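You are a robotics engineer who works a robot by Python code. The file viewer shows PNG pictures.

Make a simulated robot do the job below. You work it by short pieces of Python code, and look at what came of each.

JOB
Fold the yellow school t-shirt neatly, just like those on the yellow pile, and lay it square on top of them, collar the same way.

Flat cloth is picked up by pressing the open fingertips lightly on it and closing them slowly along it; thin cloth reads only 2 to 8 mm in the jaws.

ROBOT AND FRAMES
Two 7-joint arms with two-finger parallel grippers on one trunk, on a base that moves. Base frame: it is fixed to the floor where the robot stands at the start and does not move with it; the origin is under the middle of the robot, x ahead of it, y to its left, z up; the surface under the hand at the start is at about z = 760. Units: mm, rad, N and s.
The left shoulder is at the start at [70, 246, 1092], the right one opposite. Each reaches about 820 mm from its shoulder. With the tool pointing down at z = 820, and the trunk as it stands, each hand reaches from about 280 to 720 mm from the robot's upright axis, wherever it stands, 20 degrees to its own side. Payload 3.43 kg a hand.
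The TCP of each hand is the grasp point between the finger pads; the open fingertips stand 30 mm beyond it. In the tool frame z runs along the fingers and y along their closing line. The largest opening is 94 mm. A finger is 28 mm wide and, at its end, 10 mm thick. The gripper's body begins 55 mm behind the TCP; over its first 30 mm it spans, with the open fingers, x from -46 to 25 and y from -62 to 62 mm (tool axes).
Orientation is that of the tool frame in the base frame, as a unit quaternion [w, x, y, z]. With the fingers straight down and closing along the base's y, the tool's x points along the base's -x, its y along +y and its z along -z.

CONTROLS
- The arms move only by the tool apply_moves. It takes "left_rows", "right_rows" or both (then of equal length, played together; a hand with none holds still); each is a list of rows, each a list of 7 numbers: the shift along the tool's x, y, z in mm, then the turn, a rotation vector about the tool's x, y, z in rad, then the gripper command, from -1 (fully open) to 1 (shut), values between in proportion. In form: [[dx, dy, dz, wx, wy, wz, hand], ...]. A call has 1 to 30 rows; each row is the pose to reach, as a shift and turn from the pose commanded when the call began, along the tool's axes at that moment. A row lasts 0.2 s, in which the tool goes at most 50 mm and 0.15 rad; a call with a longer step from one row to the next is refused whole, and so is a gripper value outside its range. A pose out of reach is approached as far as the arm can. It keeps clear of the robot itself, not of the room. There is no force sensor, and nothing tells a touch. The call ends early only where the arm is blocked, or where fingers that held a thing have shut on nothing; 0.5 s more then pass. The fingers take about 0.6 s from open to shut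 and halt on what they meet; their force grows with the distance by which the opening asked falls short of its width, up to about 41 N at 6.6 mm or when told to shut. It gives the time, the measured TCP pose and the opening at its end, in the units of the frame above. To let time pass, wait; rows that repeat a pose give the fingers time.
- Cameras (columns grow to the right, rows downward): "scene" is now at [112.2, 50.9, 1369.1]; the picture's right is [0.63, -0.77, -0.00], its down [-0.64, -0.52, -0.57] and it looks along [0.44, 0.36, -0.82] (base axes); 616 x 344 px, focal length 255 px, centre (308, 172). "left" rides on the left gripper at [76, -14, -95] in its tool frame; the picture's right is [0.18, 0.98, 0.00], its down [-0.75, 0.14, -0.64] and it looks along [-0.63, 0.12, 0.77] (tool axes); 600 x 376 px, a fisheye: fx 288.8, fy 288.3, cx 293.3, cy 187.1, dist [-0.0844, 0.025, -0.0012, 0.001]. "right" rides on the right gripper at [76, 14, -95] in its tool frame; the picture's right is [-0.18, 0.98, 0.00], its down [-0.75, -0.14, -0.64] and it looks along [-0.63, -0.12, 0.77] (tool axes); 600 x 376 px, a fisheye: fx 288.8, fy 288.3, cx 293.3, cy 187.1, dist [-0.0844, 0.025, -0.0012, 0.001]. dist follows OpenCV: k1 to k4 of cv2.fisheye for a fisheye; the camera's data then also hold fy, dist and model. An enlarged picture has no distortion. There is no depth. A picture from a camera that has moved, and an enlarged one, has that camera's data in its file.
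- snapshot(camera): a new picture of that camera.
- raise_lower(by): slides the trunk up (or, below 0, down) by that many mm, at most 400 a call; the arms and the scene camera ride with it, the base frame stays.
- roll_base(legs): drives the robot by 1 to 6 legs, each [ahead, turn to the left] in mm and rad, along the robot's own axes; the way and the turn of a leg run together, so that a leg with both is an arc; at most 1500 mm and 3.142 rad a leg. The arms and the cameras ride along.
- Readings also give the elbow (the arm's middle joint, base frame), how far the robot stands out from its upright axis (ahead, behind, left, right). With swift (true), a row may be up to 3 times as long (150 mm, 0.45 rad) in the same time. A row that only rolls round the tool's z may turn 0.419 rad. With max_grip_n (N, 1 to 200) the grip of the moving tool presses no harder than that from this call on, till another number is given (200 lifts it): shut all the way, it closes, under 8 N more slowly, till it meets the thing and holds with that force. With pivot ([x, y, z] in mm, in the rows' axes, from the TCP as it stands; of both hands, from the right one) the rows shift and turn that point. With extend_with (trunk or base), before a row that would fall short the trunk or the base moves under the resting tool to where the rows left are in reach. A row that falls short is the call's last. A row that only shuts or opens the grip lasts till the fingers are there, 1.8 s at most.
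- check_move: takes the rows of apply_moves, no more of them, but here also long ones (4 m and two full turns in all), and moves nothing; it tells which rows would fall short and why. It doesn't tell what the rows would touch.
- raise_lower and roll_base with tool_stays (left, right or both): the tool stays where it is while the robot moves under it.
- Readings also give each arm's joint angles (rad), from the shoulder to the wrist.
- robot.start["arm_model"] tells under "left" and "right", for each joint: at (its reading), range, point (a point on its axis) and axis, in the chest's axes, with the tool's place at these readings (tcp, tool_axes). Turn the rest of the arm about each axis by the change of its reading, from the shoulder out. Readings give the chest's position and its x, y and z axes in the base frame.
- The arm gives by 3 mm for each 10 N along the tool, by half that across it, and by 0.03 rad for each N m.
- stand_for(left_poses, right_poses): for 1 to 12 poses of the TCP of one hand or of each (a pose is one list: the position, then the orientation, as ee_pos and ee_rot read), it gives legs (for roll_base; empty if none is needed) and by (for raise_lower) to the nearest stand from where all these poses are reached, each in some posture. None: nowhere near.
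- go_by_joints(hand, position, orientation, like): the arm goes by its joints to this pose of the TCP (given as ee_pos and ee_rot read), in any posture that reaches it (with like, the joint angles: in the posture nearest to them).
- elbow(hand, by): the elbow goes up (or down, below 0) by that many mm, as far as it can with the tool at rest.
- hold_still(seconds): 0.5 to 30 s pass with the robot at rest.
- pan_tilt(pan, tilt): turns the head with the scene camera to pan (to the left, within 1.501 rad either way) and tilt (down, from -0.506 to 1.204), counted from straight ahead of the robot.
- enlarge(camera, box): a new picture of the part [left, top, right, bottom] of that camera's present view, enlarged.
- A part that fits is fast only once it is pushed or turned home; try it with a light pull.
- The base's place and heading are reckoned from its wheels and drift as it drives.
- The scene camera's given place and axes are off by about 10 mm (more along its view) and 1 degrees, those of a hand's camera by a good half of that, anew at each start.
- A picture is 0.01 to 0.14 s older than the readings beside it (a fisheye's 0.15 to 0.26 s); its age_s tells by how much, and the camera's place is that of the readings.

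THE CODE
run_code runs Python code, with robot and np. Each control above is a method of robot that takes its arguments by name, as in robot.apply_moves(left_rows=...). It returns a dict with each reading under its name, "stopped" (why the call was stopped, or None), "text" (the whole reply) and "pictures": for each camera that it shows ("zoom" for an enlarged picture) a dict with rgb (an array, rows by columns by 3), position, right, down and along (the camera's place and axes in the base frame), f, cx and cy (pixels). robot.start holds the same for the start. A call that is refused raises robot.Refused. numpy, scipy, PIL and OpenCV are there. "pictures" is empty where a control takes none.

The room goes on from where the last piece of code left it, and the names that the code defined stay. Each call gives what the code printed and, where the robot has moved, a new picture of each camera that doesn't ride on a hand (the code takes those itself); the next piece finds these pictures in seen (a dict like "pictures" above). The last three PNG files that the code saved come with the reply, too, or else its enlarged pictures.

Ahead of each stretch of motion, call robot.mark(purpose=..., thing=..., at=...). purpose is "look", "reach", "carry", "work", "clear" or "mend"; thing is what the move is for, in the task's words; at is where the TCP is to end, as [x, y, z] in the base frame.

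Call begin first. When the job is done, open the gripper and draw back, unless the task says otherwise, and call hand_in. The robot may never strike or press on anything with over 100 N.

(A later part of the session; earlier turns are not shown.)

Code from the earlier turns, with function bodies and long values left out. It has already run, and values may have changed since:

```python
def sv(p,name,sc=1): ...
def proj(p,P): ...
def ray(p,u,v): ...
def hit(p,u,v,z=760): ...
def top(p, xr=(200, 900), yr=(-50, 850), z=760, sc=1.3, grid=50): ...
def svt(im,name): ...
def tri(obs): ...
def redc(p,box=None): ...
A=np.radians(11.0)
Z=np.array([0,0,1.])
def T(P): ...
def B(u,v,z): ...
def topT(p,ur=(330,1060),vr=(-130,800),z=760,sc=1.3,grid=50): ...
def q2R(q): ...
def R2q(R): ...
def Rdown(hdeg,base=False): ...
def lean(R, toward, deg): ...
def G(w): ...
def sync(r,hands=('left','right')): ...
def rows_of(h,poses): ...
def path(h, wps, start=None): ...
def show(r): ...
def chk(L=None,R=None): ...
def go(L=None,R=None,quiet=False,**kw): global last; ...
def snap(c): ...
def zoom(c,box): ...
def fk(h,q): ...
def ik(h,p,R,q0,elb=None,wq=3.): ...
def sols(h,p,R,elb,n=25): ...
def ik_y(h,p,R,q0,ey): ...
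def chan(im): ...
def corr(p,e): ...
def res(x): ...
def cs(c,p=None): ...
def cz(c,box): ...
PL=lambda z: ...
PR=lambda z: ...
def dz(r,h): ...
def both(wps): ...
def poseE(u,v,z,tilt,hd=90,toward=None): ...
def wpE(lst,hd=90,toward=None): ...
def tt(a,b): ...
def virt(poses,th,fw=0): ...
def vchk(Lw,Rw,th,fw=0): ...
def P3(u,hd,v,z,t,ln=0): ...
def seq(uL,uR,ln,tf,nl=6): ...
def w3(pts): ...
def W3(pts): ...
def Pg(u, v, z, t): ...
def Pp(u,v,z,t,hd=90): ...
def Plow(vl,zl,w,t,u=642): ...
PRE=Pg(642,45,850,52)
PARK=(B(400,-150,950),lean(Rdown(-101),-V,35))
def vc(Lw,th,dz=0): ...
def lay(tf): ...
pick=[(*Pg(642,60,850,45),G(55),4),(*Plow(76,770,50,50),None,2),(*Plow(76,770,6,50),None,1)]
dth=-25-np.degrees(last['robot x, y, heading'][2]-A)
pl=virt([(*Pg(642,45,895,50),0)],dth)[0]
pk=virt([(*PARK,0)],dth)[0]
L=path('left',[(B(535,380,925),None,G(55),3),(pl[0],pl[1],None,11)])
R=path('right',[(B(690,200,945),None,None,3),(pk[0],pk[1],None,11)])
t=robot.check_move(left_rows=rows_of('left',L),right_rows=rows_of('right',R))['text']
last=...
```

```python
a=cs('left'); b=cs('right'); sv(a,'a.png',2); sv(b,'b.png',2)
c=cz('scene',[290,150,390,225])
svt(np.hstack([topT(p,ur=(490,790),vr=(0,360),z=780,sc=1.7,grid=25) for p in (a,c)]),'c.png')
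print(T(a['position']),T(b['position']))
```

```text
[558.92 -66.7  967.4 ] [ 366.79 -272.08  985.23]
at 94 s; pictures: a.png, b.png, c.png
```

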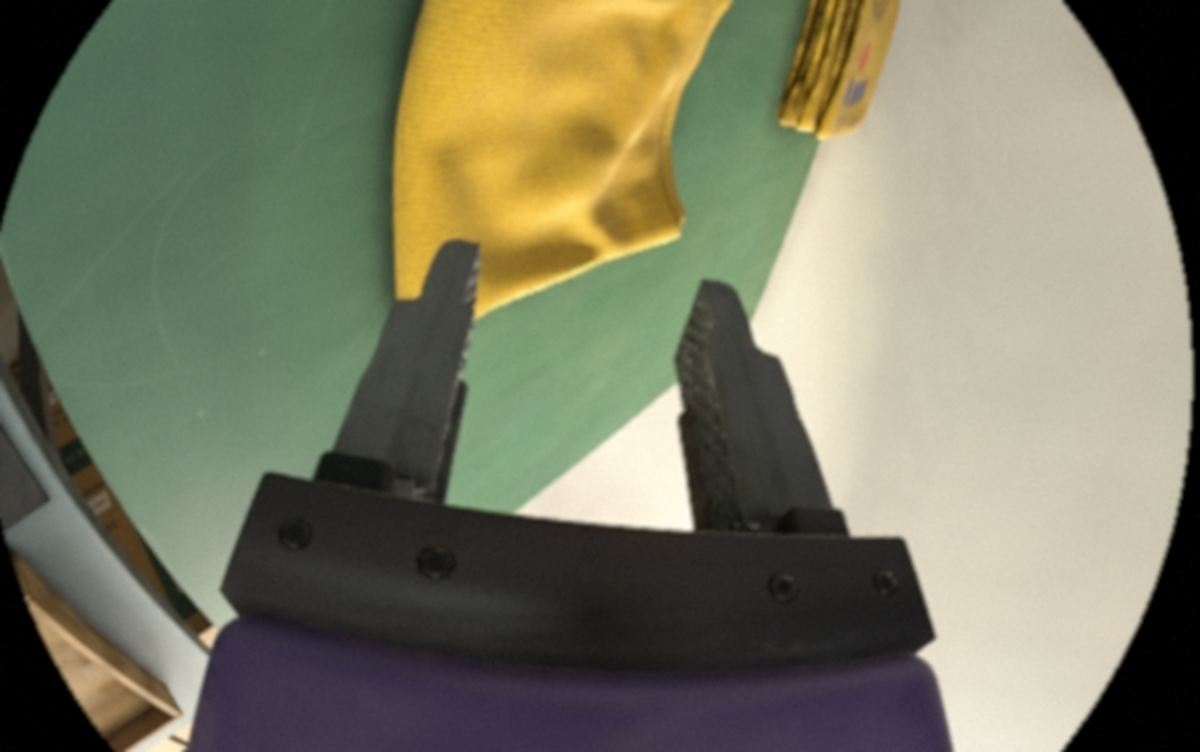

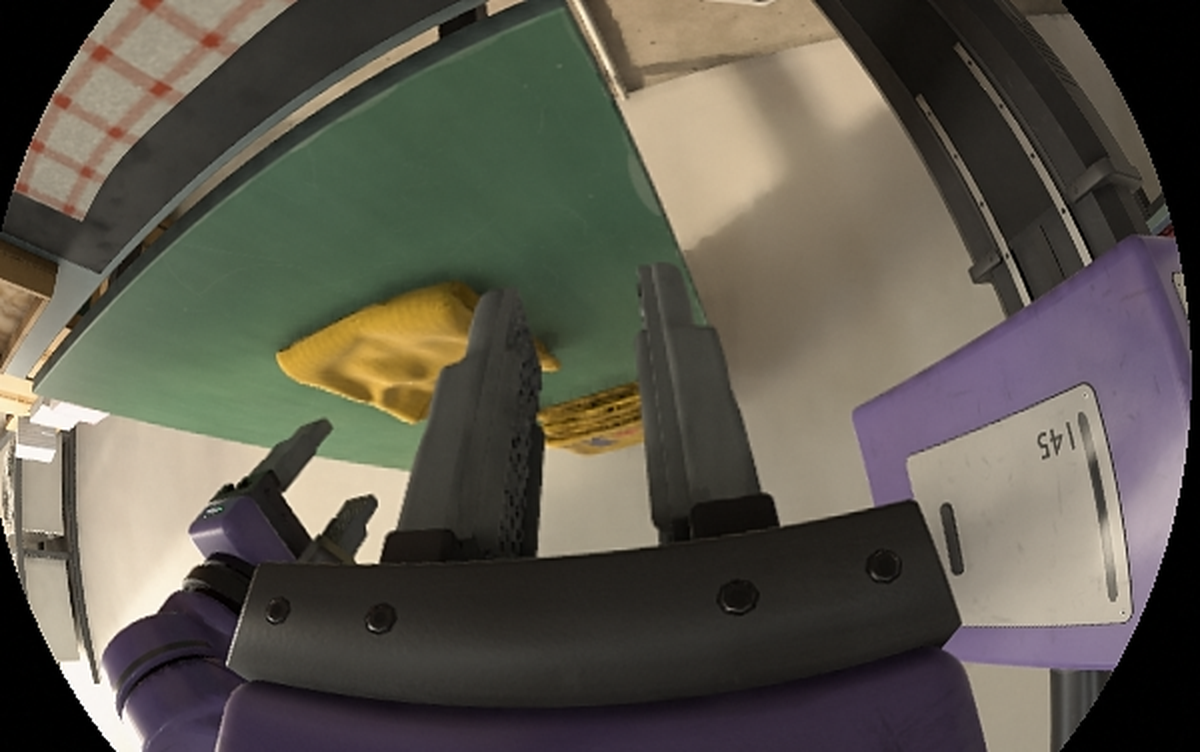

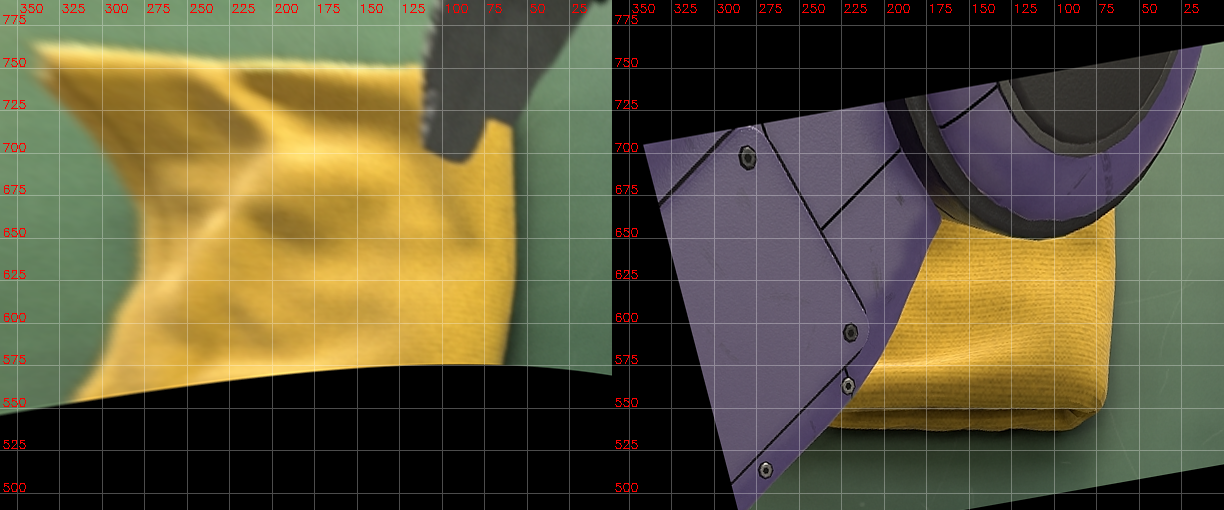

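```python
uG=644
robot.mark(purpose='reach',thing='folded yellow t-shirt',at=[*Plow(70,767.5,44,45,uG)[0]])
L=path('left',[(*Plow(45,800,44,46,uG),G(44),3),(*Plow(56,770,44,45,uG),None,2),(*Plow(70,767.5,44,45,uG),None,2)])
t=robot.check_move(left_rows=rows_of('left',L))['text']; print(t)
if 'every row' in t:
    r=go(L)
    a=cs('left'); sv(a,'a.png',2); sv(cz('left',[200,60,380,240]),'b.png',1.5); sv(cz('right',[120,110,260,230]),'c.png',1.5)
```

```text
every row is in reach
left uvz [643.9  64.2 804.5] err [-0.1 -0.1  0.2] w 44.0 elbow [ 502.  192. 1093.] q [ 1.66 -0.06  0.74  0.88 -0.41 -2.21  1.99]
right uvz [ 399.7 -152.7  950. ] err [ 0.2  0.3 -0.2] w 28.4 elbow [  85. -380. 1123.] q [1.83 1.08 1.33 1.99 1.81 1.5  1.68]
t 96.3 stopped None base [58.6, 172.0, -0.257] chest z 1088.2 out [650.0, 270.0, 310.0, 560.0]
at 96 s; pictures: scene, a.png, b.png, c.png
```

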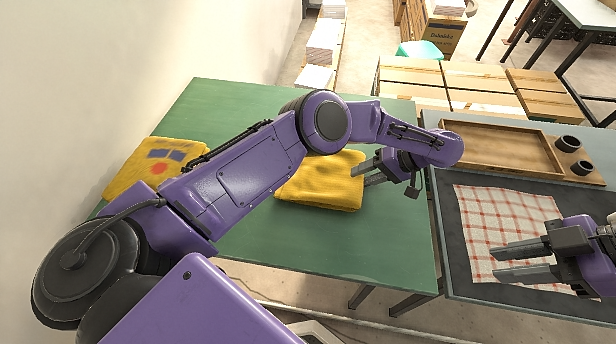

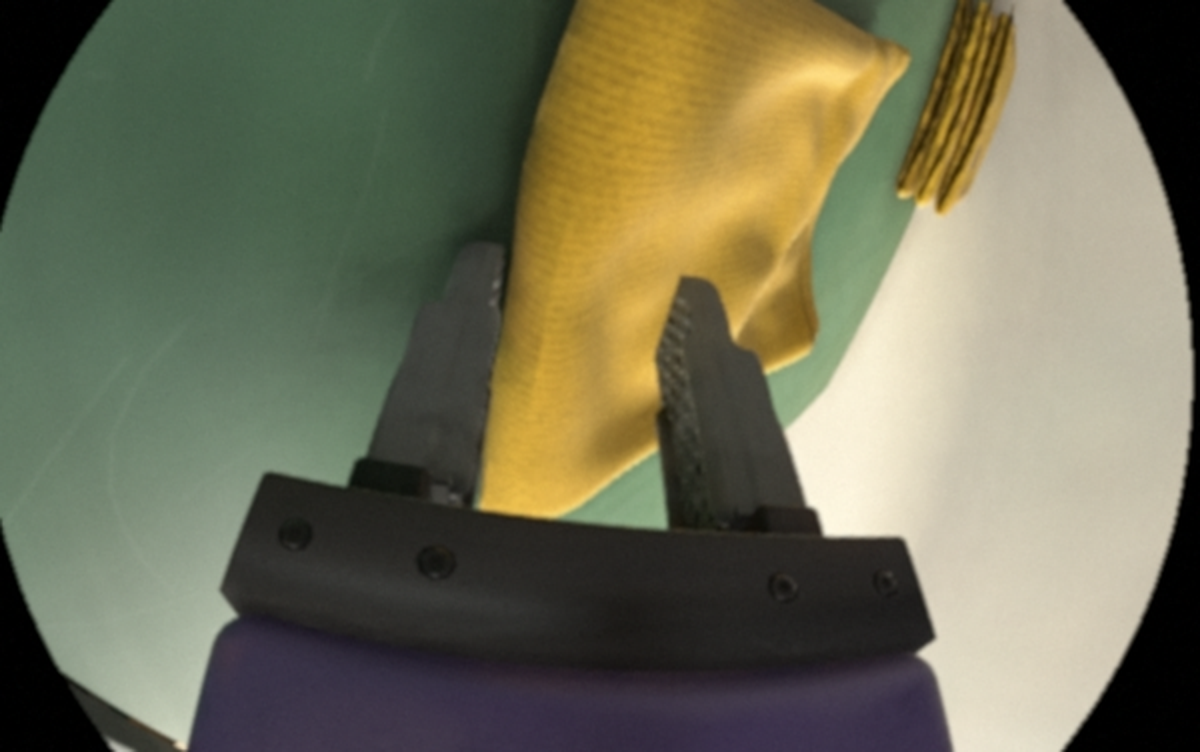

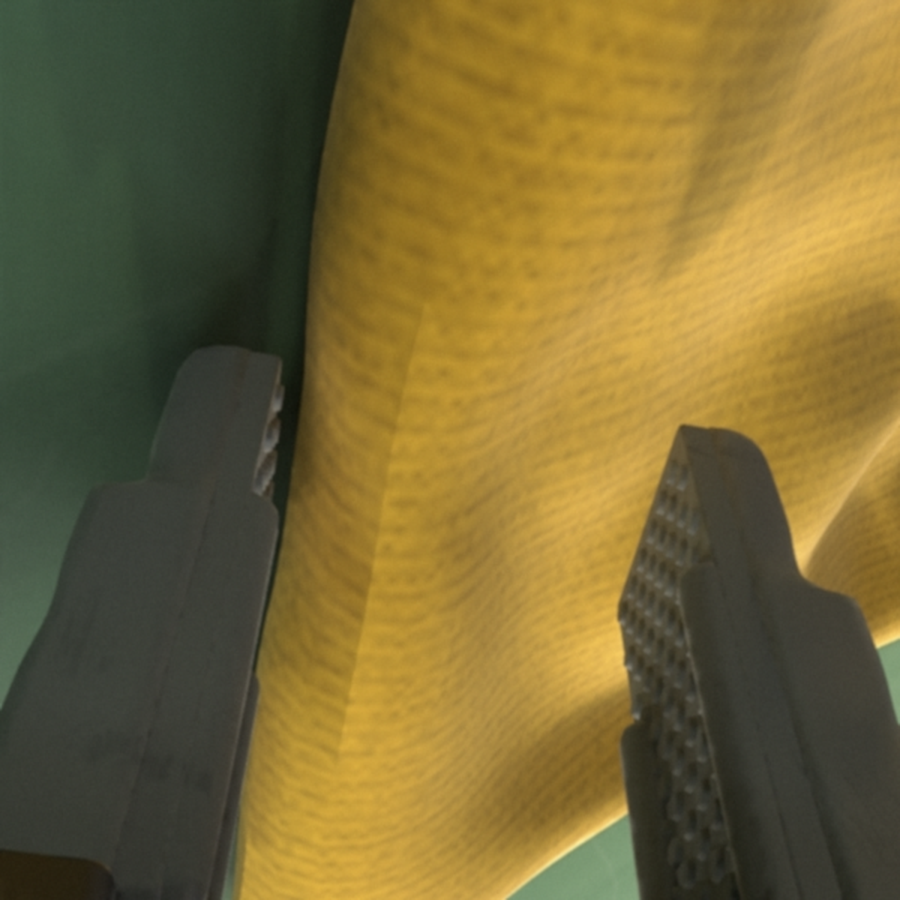

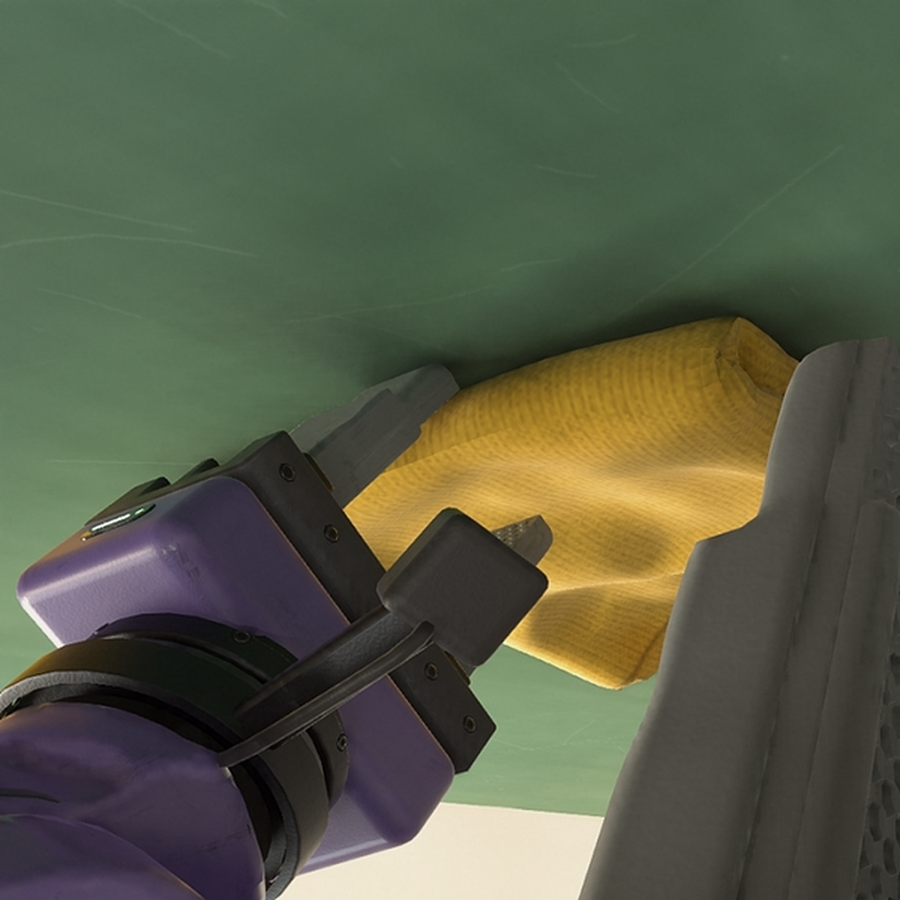

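```python
robot.mark(purpose='reach',thing='folded yellow t-shirt',at=[*Plow(72,767,8,37,uG)[0]])
L=path('left',[(*Plow(72,766.5,40,37,uG),G(40),2),(*Plow(72,766.5,10,37,uG),G(10),5),(*Plow(72,767,6,37,uG),1,1),(None,None,1,1)])
r=go(L)
a=cs('left'); sv(a,'a.png',2); sv(cz('scene',[265,130,405,225]),'b.png',2); sv(cz('right',[120,110,260,230]),'c.png',1.5)
```

```text
left uvz [643.8  56.9 794. ] err [-0.2  0.6  1.2] w 4.8 elbow [ 513.  211. 1097.] q [ 1.67  0.02  0.83  0.97 -0.55 -2.05  1.94]
right uvz [ 399.2 -152.5  950.2] err [-0.3  0.5  0. ] w 28.4 elbow [  85. -380. 1123.] q [1.83 1.08 1.33 1.99 1.81 1.5  1.68]
t 98.3 stopped None base [58.6, 172.0, -0.255] chest z 1089.0 out [650.0, 270.0, 310.0, 560.0]
at 99 s; pictures: scene, a.png, b.png, c.png
```

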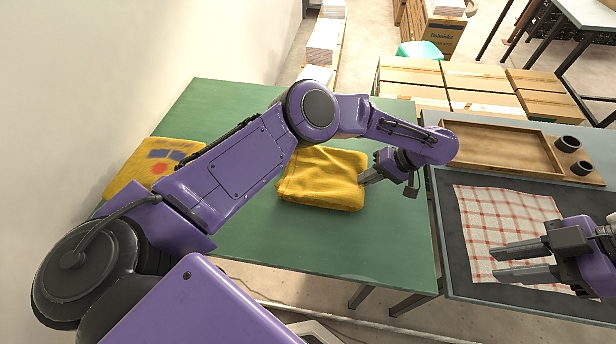

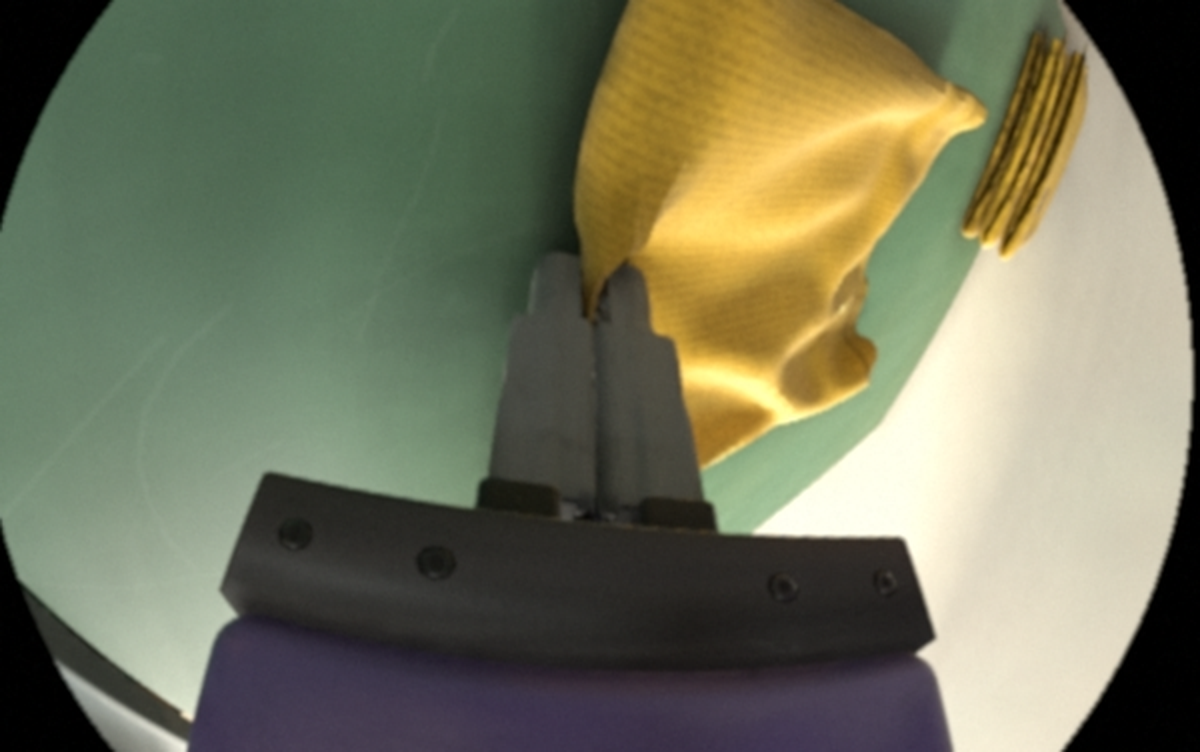

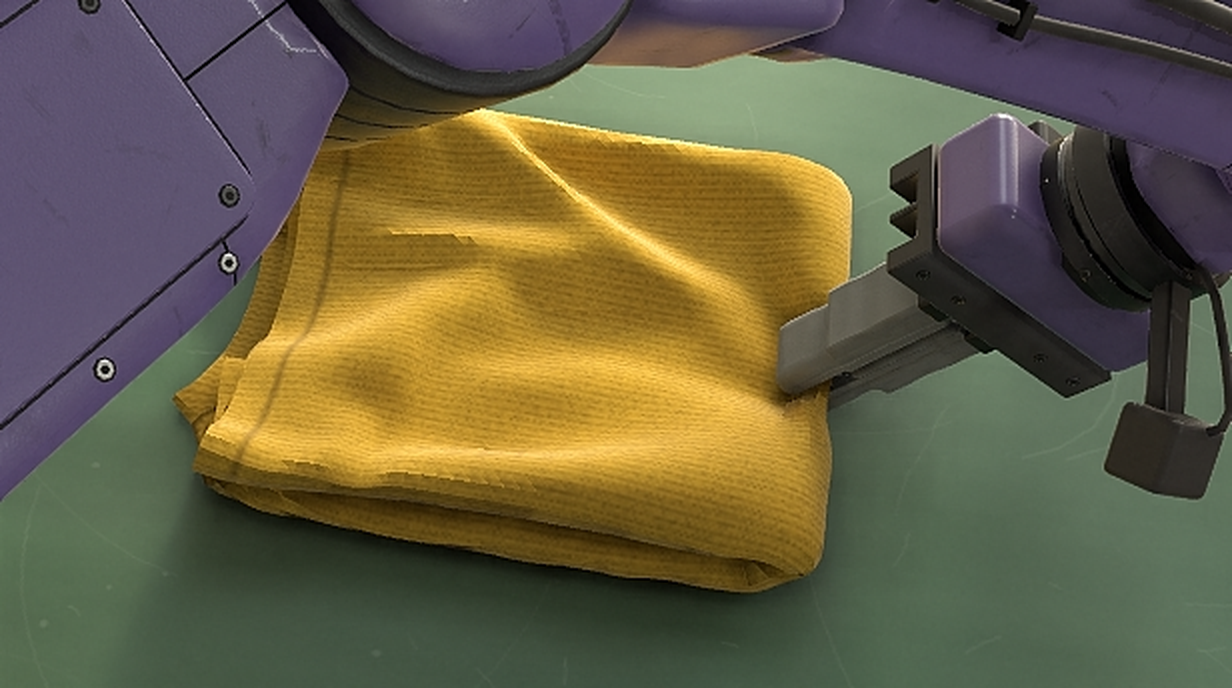

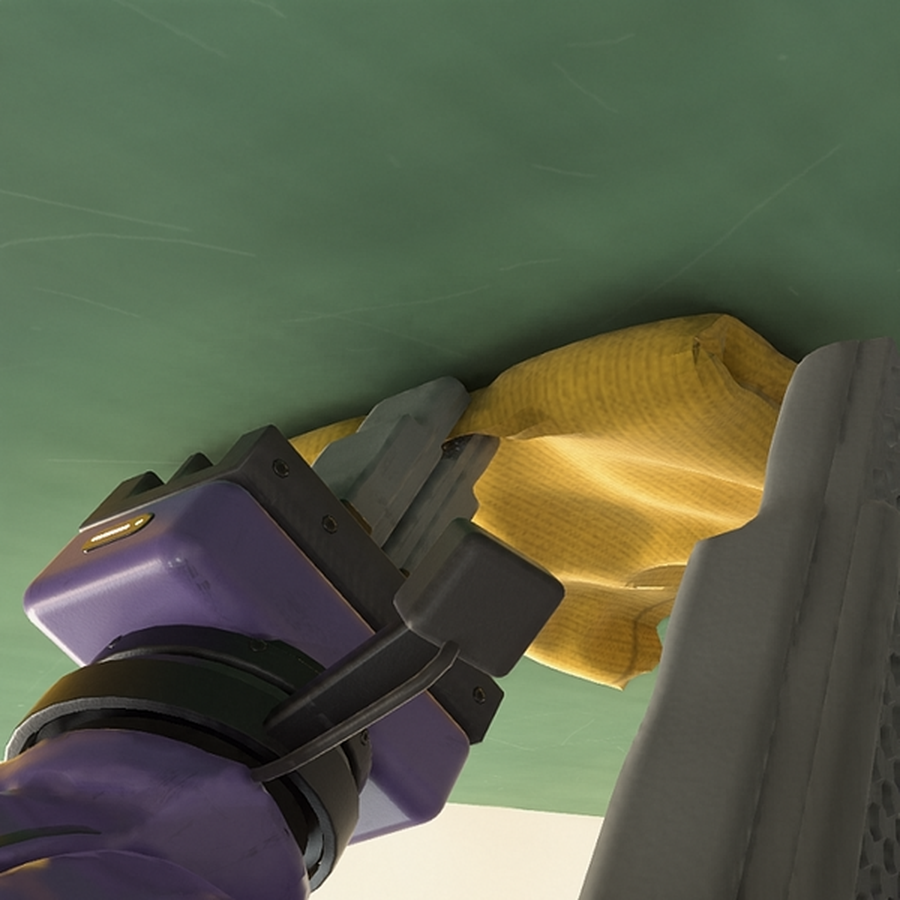

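```python
robot.mark(purpose='carry',thing='folded yellow t-shirt',at=[*Pp(665,618,832,28)[0]])
L=path('left',[(*Pg(uG,77,795,40),None,2),(*Pg(uG,100,865,32),None,3),(*Pg(uG,140,925,20),None,3)])
t=robot.check_move(left_rows=rows_of('left',L))['text']; print(t)
if 'every row' in t:
    r=go(L)
    a=cs('left'); sv(a,'a.png',2); sv(cz('scene',[250,100,420,230]),'b.png',2); sv(cz('right',[120,110,320,290]),'c.png',1.5)
```

```text
every row is in reach
left uvz [643.9 129.7 953.4] err [-0.1 -0.   0.2] w 4.8 elbow [ 519.  366. 1214.] q [ 2.14  0.53  0.93  1.58 -0.52 -1.97  1.92]
right uvz [ 399.9 -152.8  949.8] err [ 0.3  0.1 -0.4] w 28.4 elbow [  85. -380. 1122.] q [1.83 1.08 1.33 1.99 1.81 1.5  1.68]
t 100.8 stopped None base [58.6, 172.0, -0.257] chest z 1087.8 out [600.0, 270.0, 450.0, 560.0]
at 101 s; pictures: scene, a.png, b.png, c.png
```

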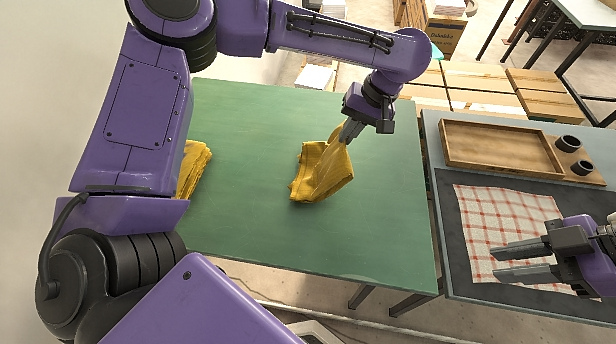

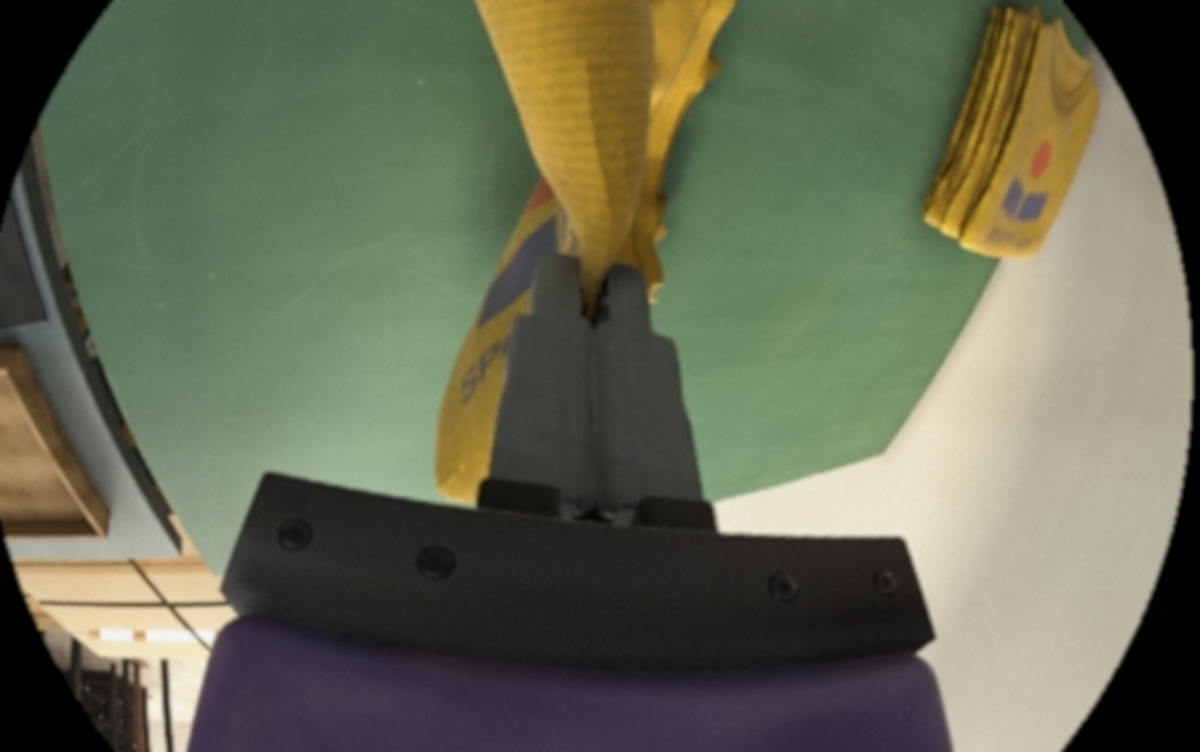

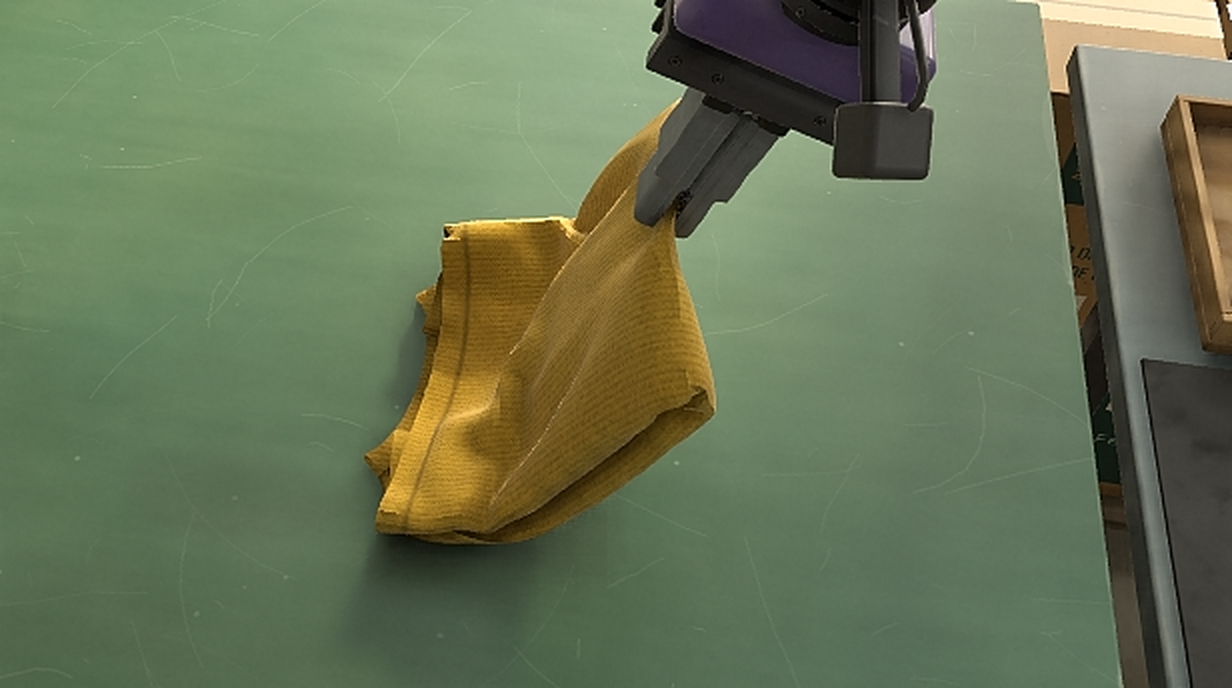

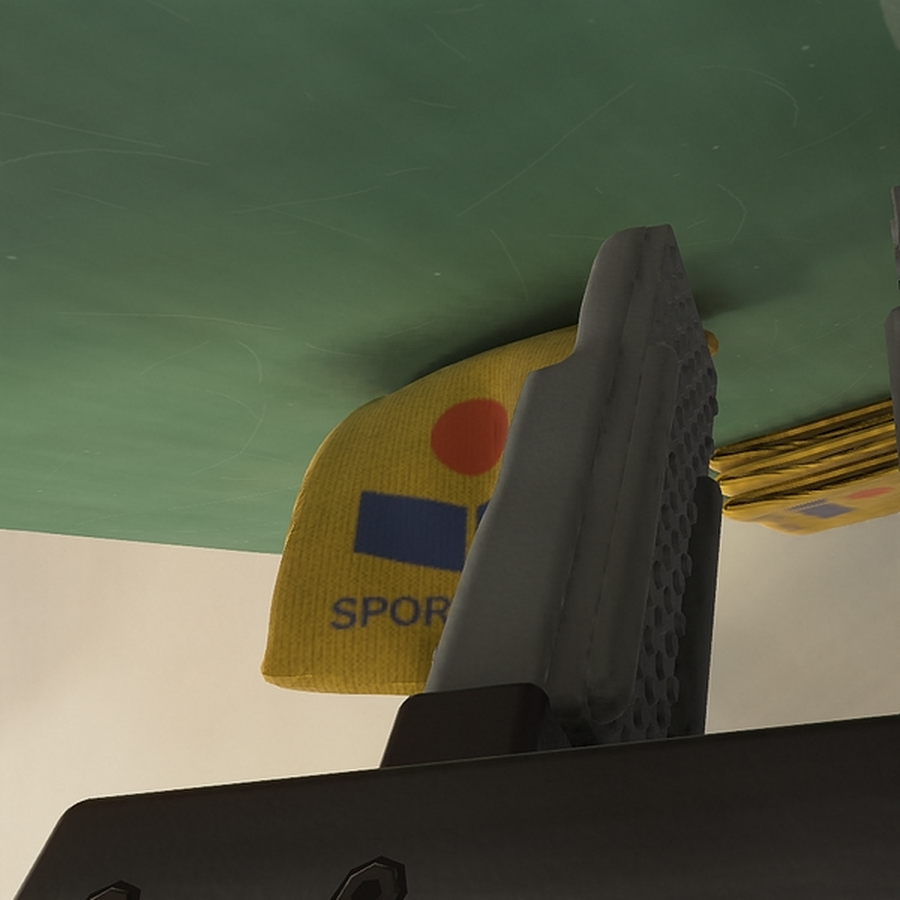

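```python
r=go(path('left',[(*Pg(uG,190,975,8),None,3),(*Pg(uG,225,1000,0),None,2)]),quiet=True)
r=robot.raise_lower(by=80); last=r; sync(r); show(r)
a=cs('left'); sv(a,'a.png',2); sv(cz('scene',[200,40,420,240]),'b.png',2); b=cs('right'); sv(b,'c.png',2)
```

```text
left uvz [ 644.2  225.3 1109.4] err [0. 0. 0.] w 4.6 elbow [ 474.  514. 1272.] q [ 2.37  1.06  1.    1.83 -0.53 -1.98  1.78]
right uvz [ 400.  -152.9 1029.8] err [0. 0. 0.] w 28.4 elbow [  85. -380. 1202.] q [1.83 1.08 1.33 1.99 1.82 1.5  1.68]
t 104.3 stopped None base [58.6, 172.0, -0.257] chest z 1166.2 out [530.0, 270.0, 560.0, 560.0]
at 105 s; pictures: scene, a.png, b.png, c.png
```

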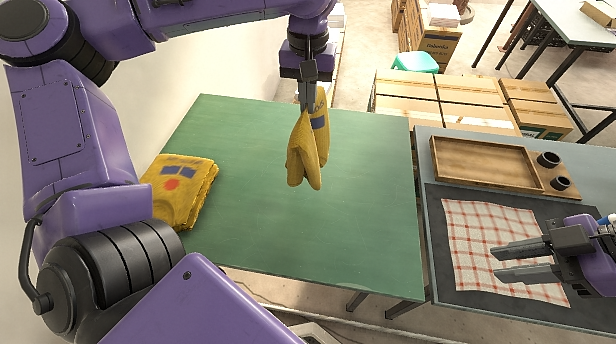

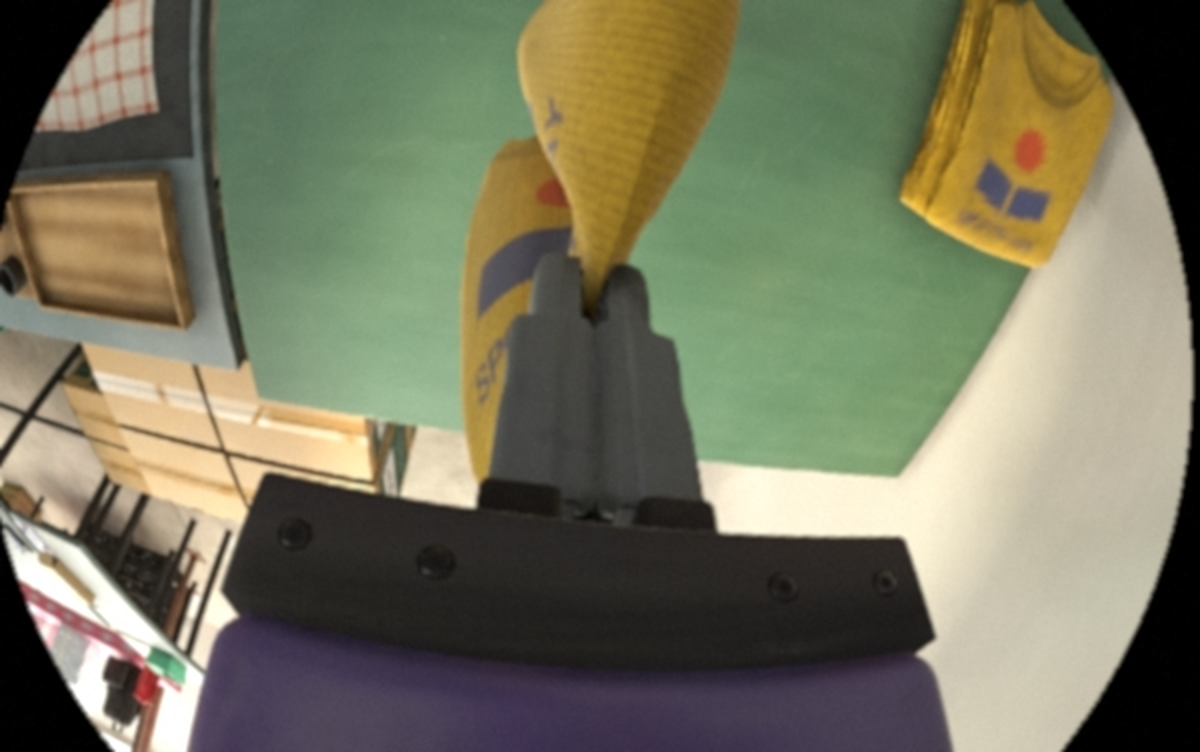

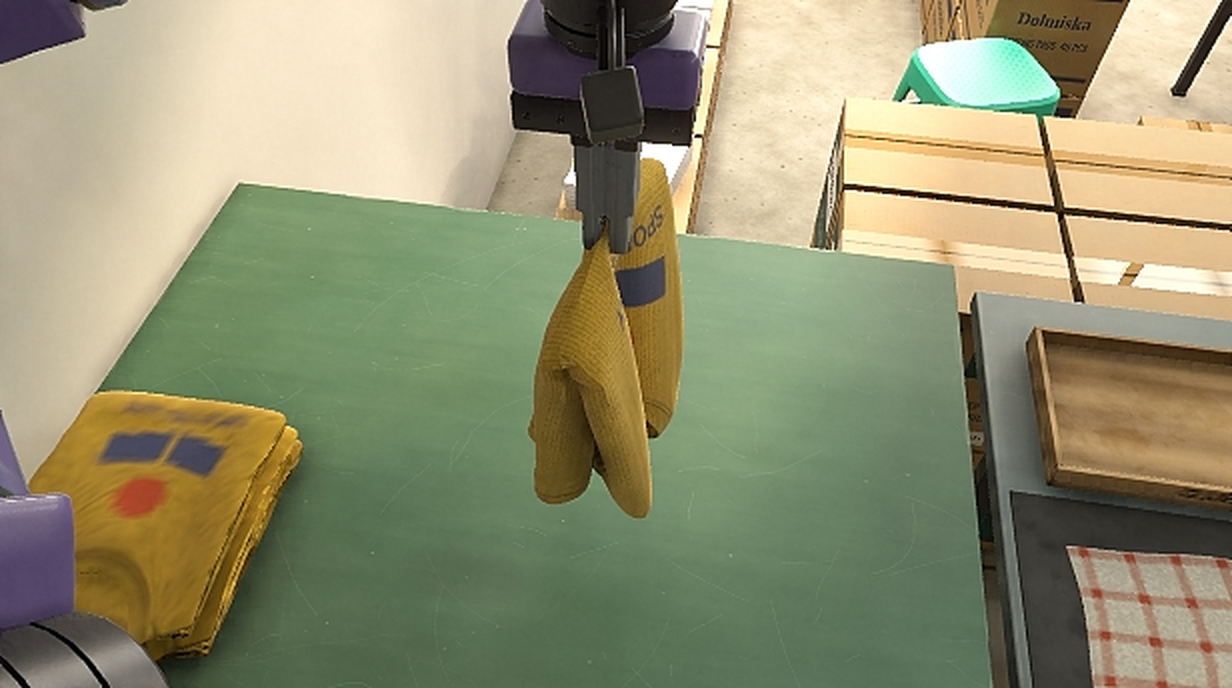

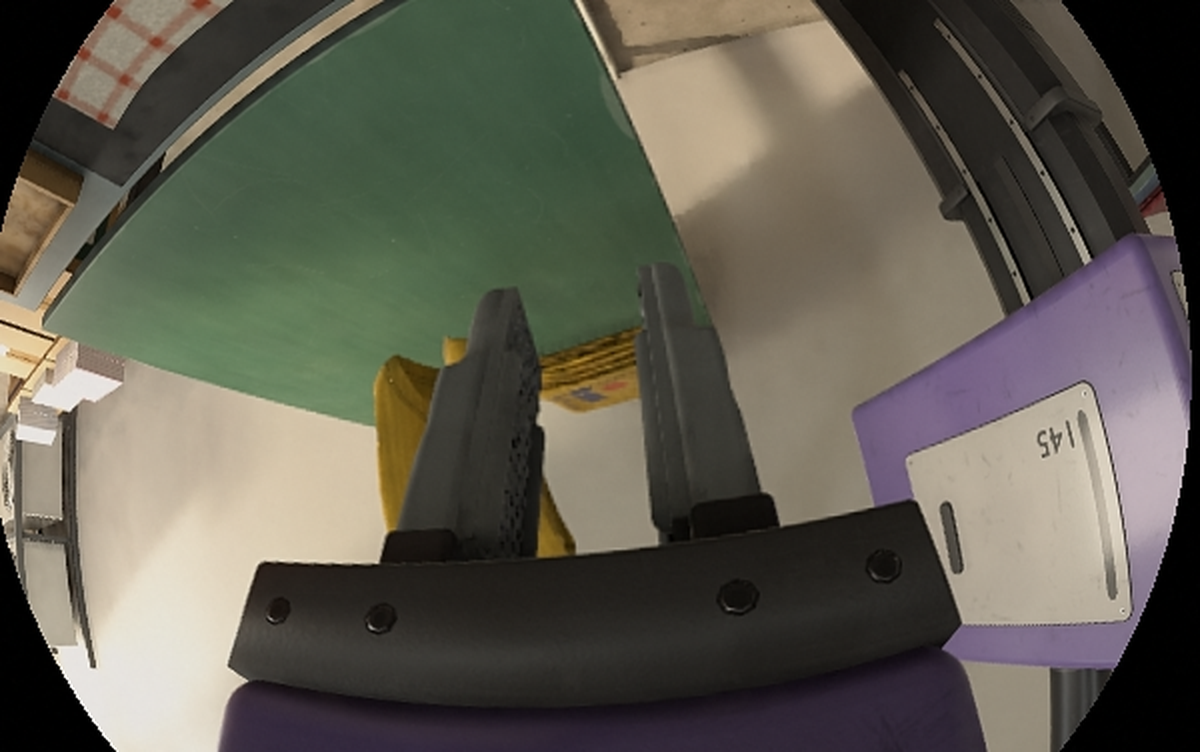

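```python
zq=cz('scene',[125,140,235,240]); al=cs('left')
print(redc(zq),redc(al))
ra=[q for q,n in redc(al) if q[0]>480][0]
print('pile red',tt((zq,*redc(zq)[0][0]),(al,*ra)))
svt(np.hstack([topT(p,ur=(390,730),vr=(470,780),z=815,sc=1.9,grid=25) for p in (zq,al)]),'a.png')
L=path('left',[(*Pp(540,400,1080,0,90),None,14)])
R=path('right',[(None,None,-1,4),(None,None,None,10)])
t=robot.check_move(left_rows=rows_of('left',L))['text']; print(t)
if 'every row' in t:
    r=go(L,R)
    b=cs('right'); sv(cz('right',[220,130,380,290]),'b.png',1.5); sv(cz('scene',[130,50,350,260]),'c.png',2)
```

```text
[(array([278.7, 152.6]), np.int32(1416))] [(array([514.1,  75.2]), np.int32(191)), (array([274.3,  97.3]), np.int32(72)), (array([ 73.1, 343.3]), np.int32(137))]
pile red (array([560.9, 617.1, 812.8]), [np.float64(0.5), np.float64(0.5)])
every row is in reach
left uvz [ 540.2  400.6 1110. ] err [0.2 0.6 0. ] w 4.2 elbow [ 350.  625. 1136.] q [ 2.22  1.83  1.45  2.28 -0.05 -2.86  0.69]
right uvz [ 400.3 -152.8 1029.9] err [0.3 0.1 0.1] w 94.0 elbow [  85. -380. 1202.] q [1.83 1.07 1.33 1.99 1.82 1.5  1.67]
t 109.0 stopped None base [58.6, 172.0, -0.257] chest z 1167.1 out [510.0, 270.0, 600.0, 560.0]
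at 110 s; pictures: scene, a.png, b.png, c.png
```

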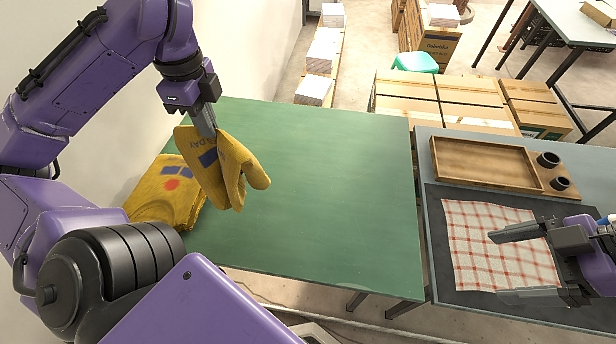

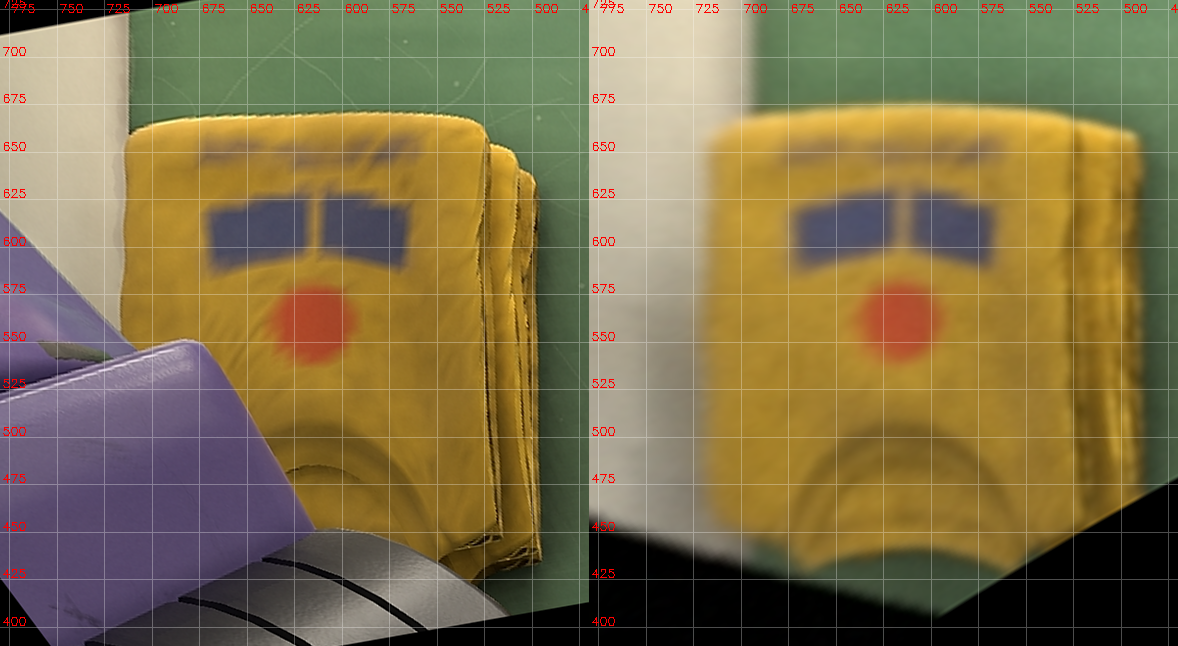

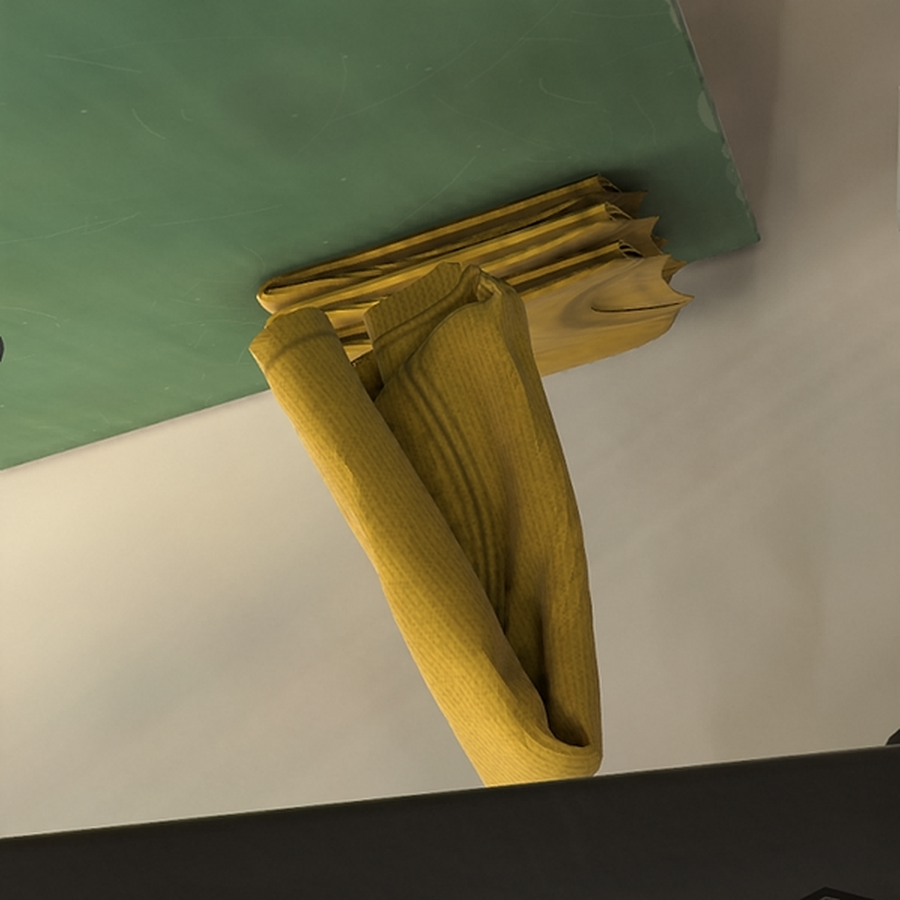

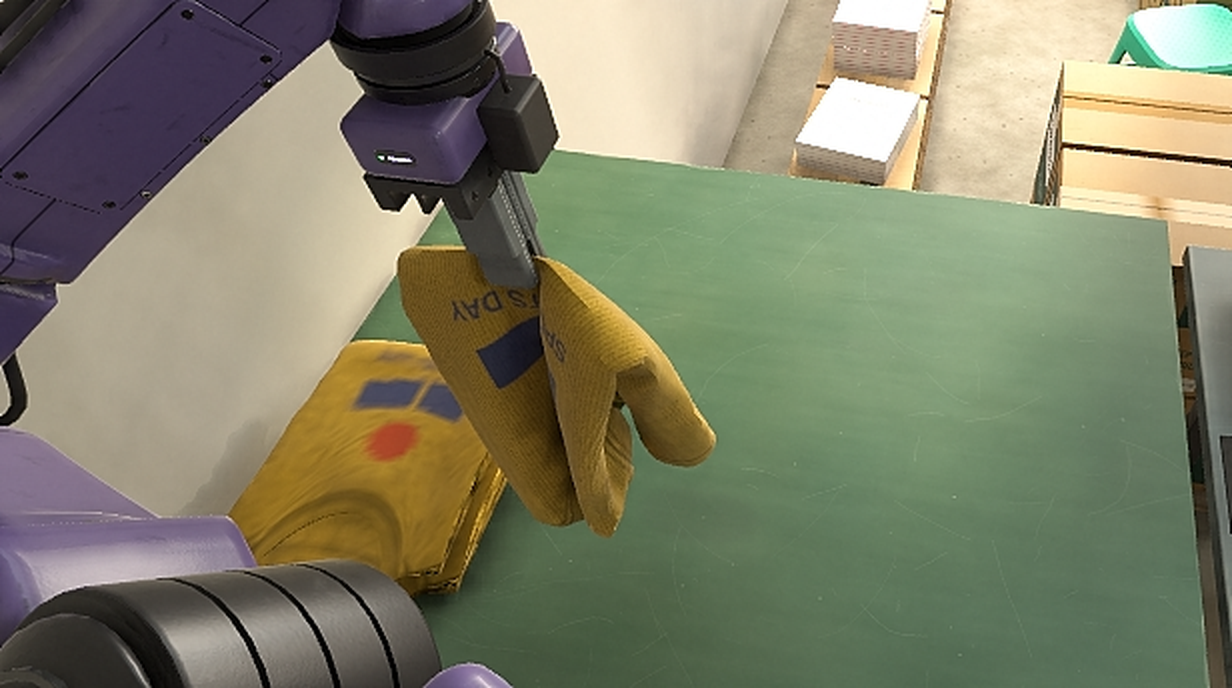

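```python
al=cs('left'); sv(al,'a.png',2)
zr=cz('right',[220,130,380,290]); zc=cz('scene',[130,50,350,260])
sv(cz('left',[170,0,430,230]),'b.png',1.6)
b=cs('right'); sv(b,'c.png',2)
print('hem right corner',tt((zr,255/1.5,350/1.5),(zc,714/2,440/2)))
print('shoulder right',tt((zr,495/1.5,280/1.5),(zc,607/2,535/2)))
print('fold right corner',tt((zr,560/1.5,755/1.5),(zc,635/2,365/2)))
```

```text
hem right corner (array([587.3, 314.5, 871.2]), [np.float64(10.4), np.float64(10.4)])
shoulder right (array([492.1, 379.5, 854. ]), [np.float64(6.2), np.float64(6.2)])
fold right corner (array([ 500.4,  316.8, 1067.4]), [np.float64(4.5), np.float64(4.5)])
at 112 s; pictures: a.png, b.png, c.png
```

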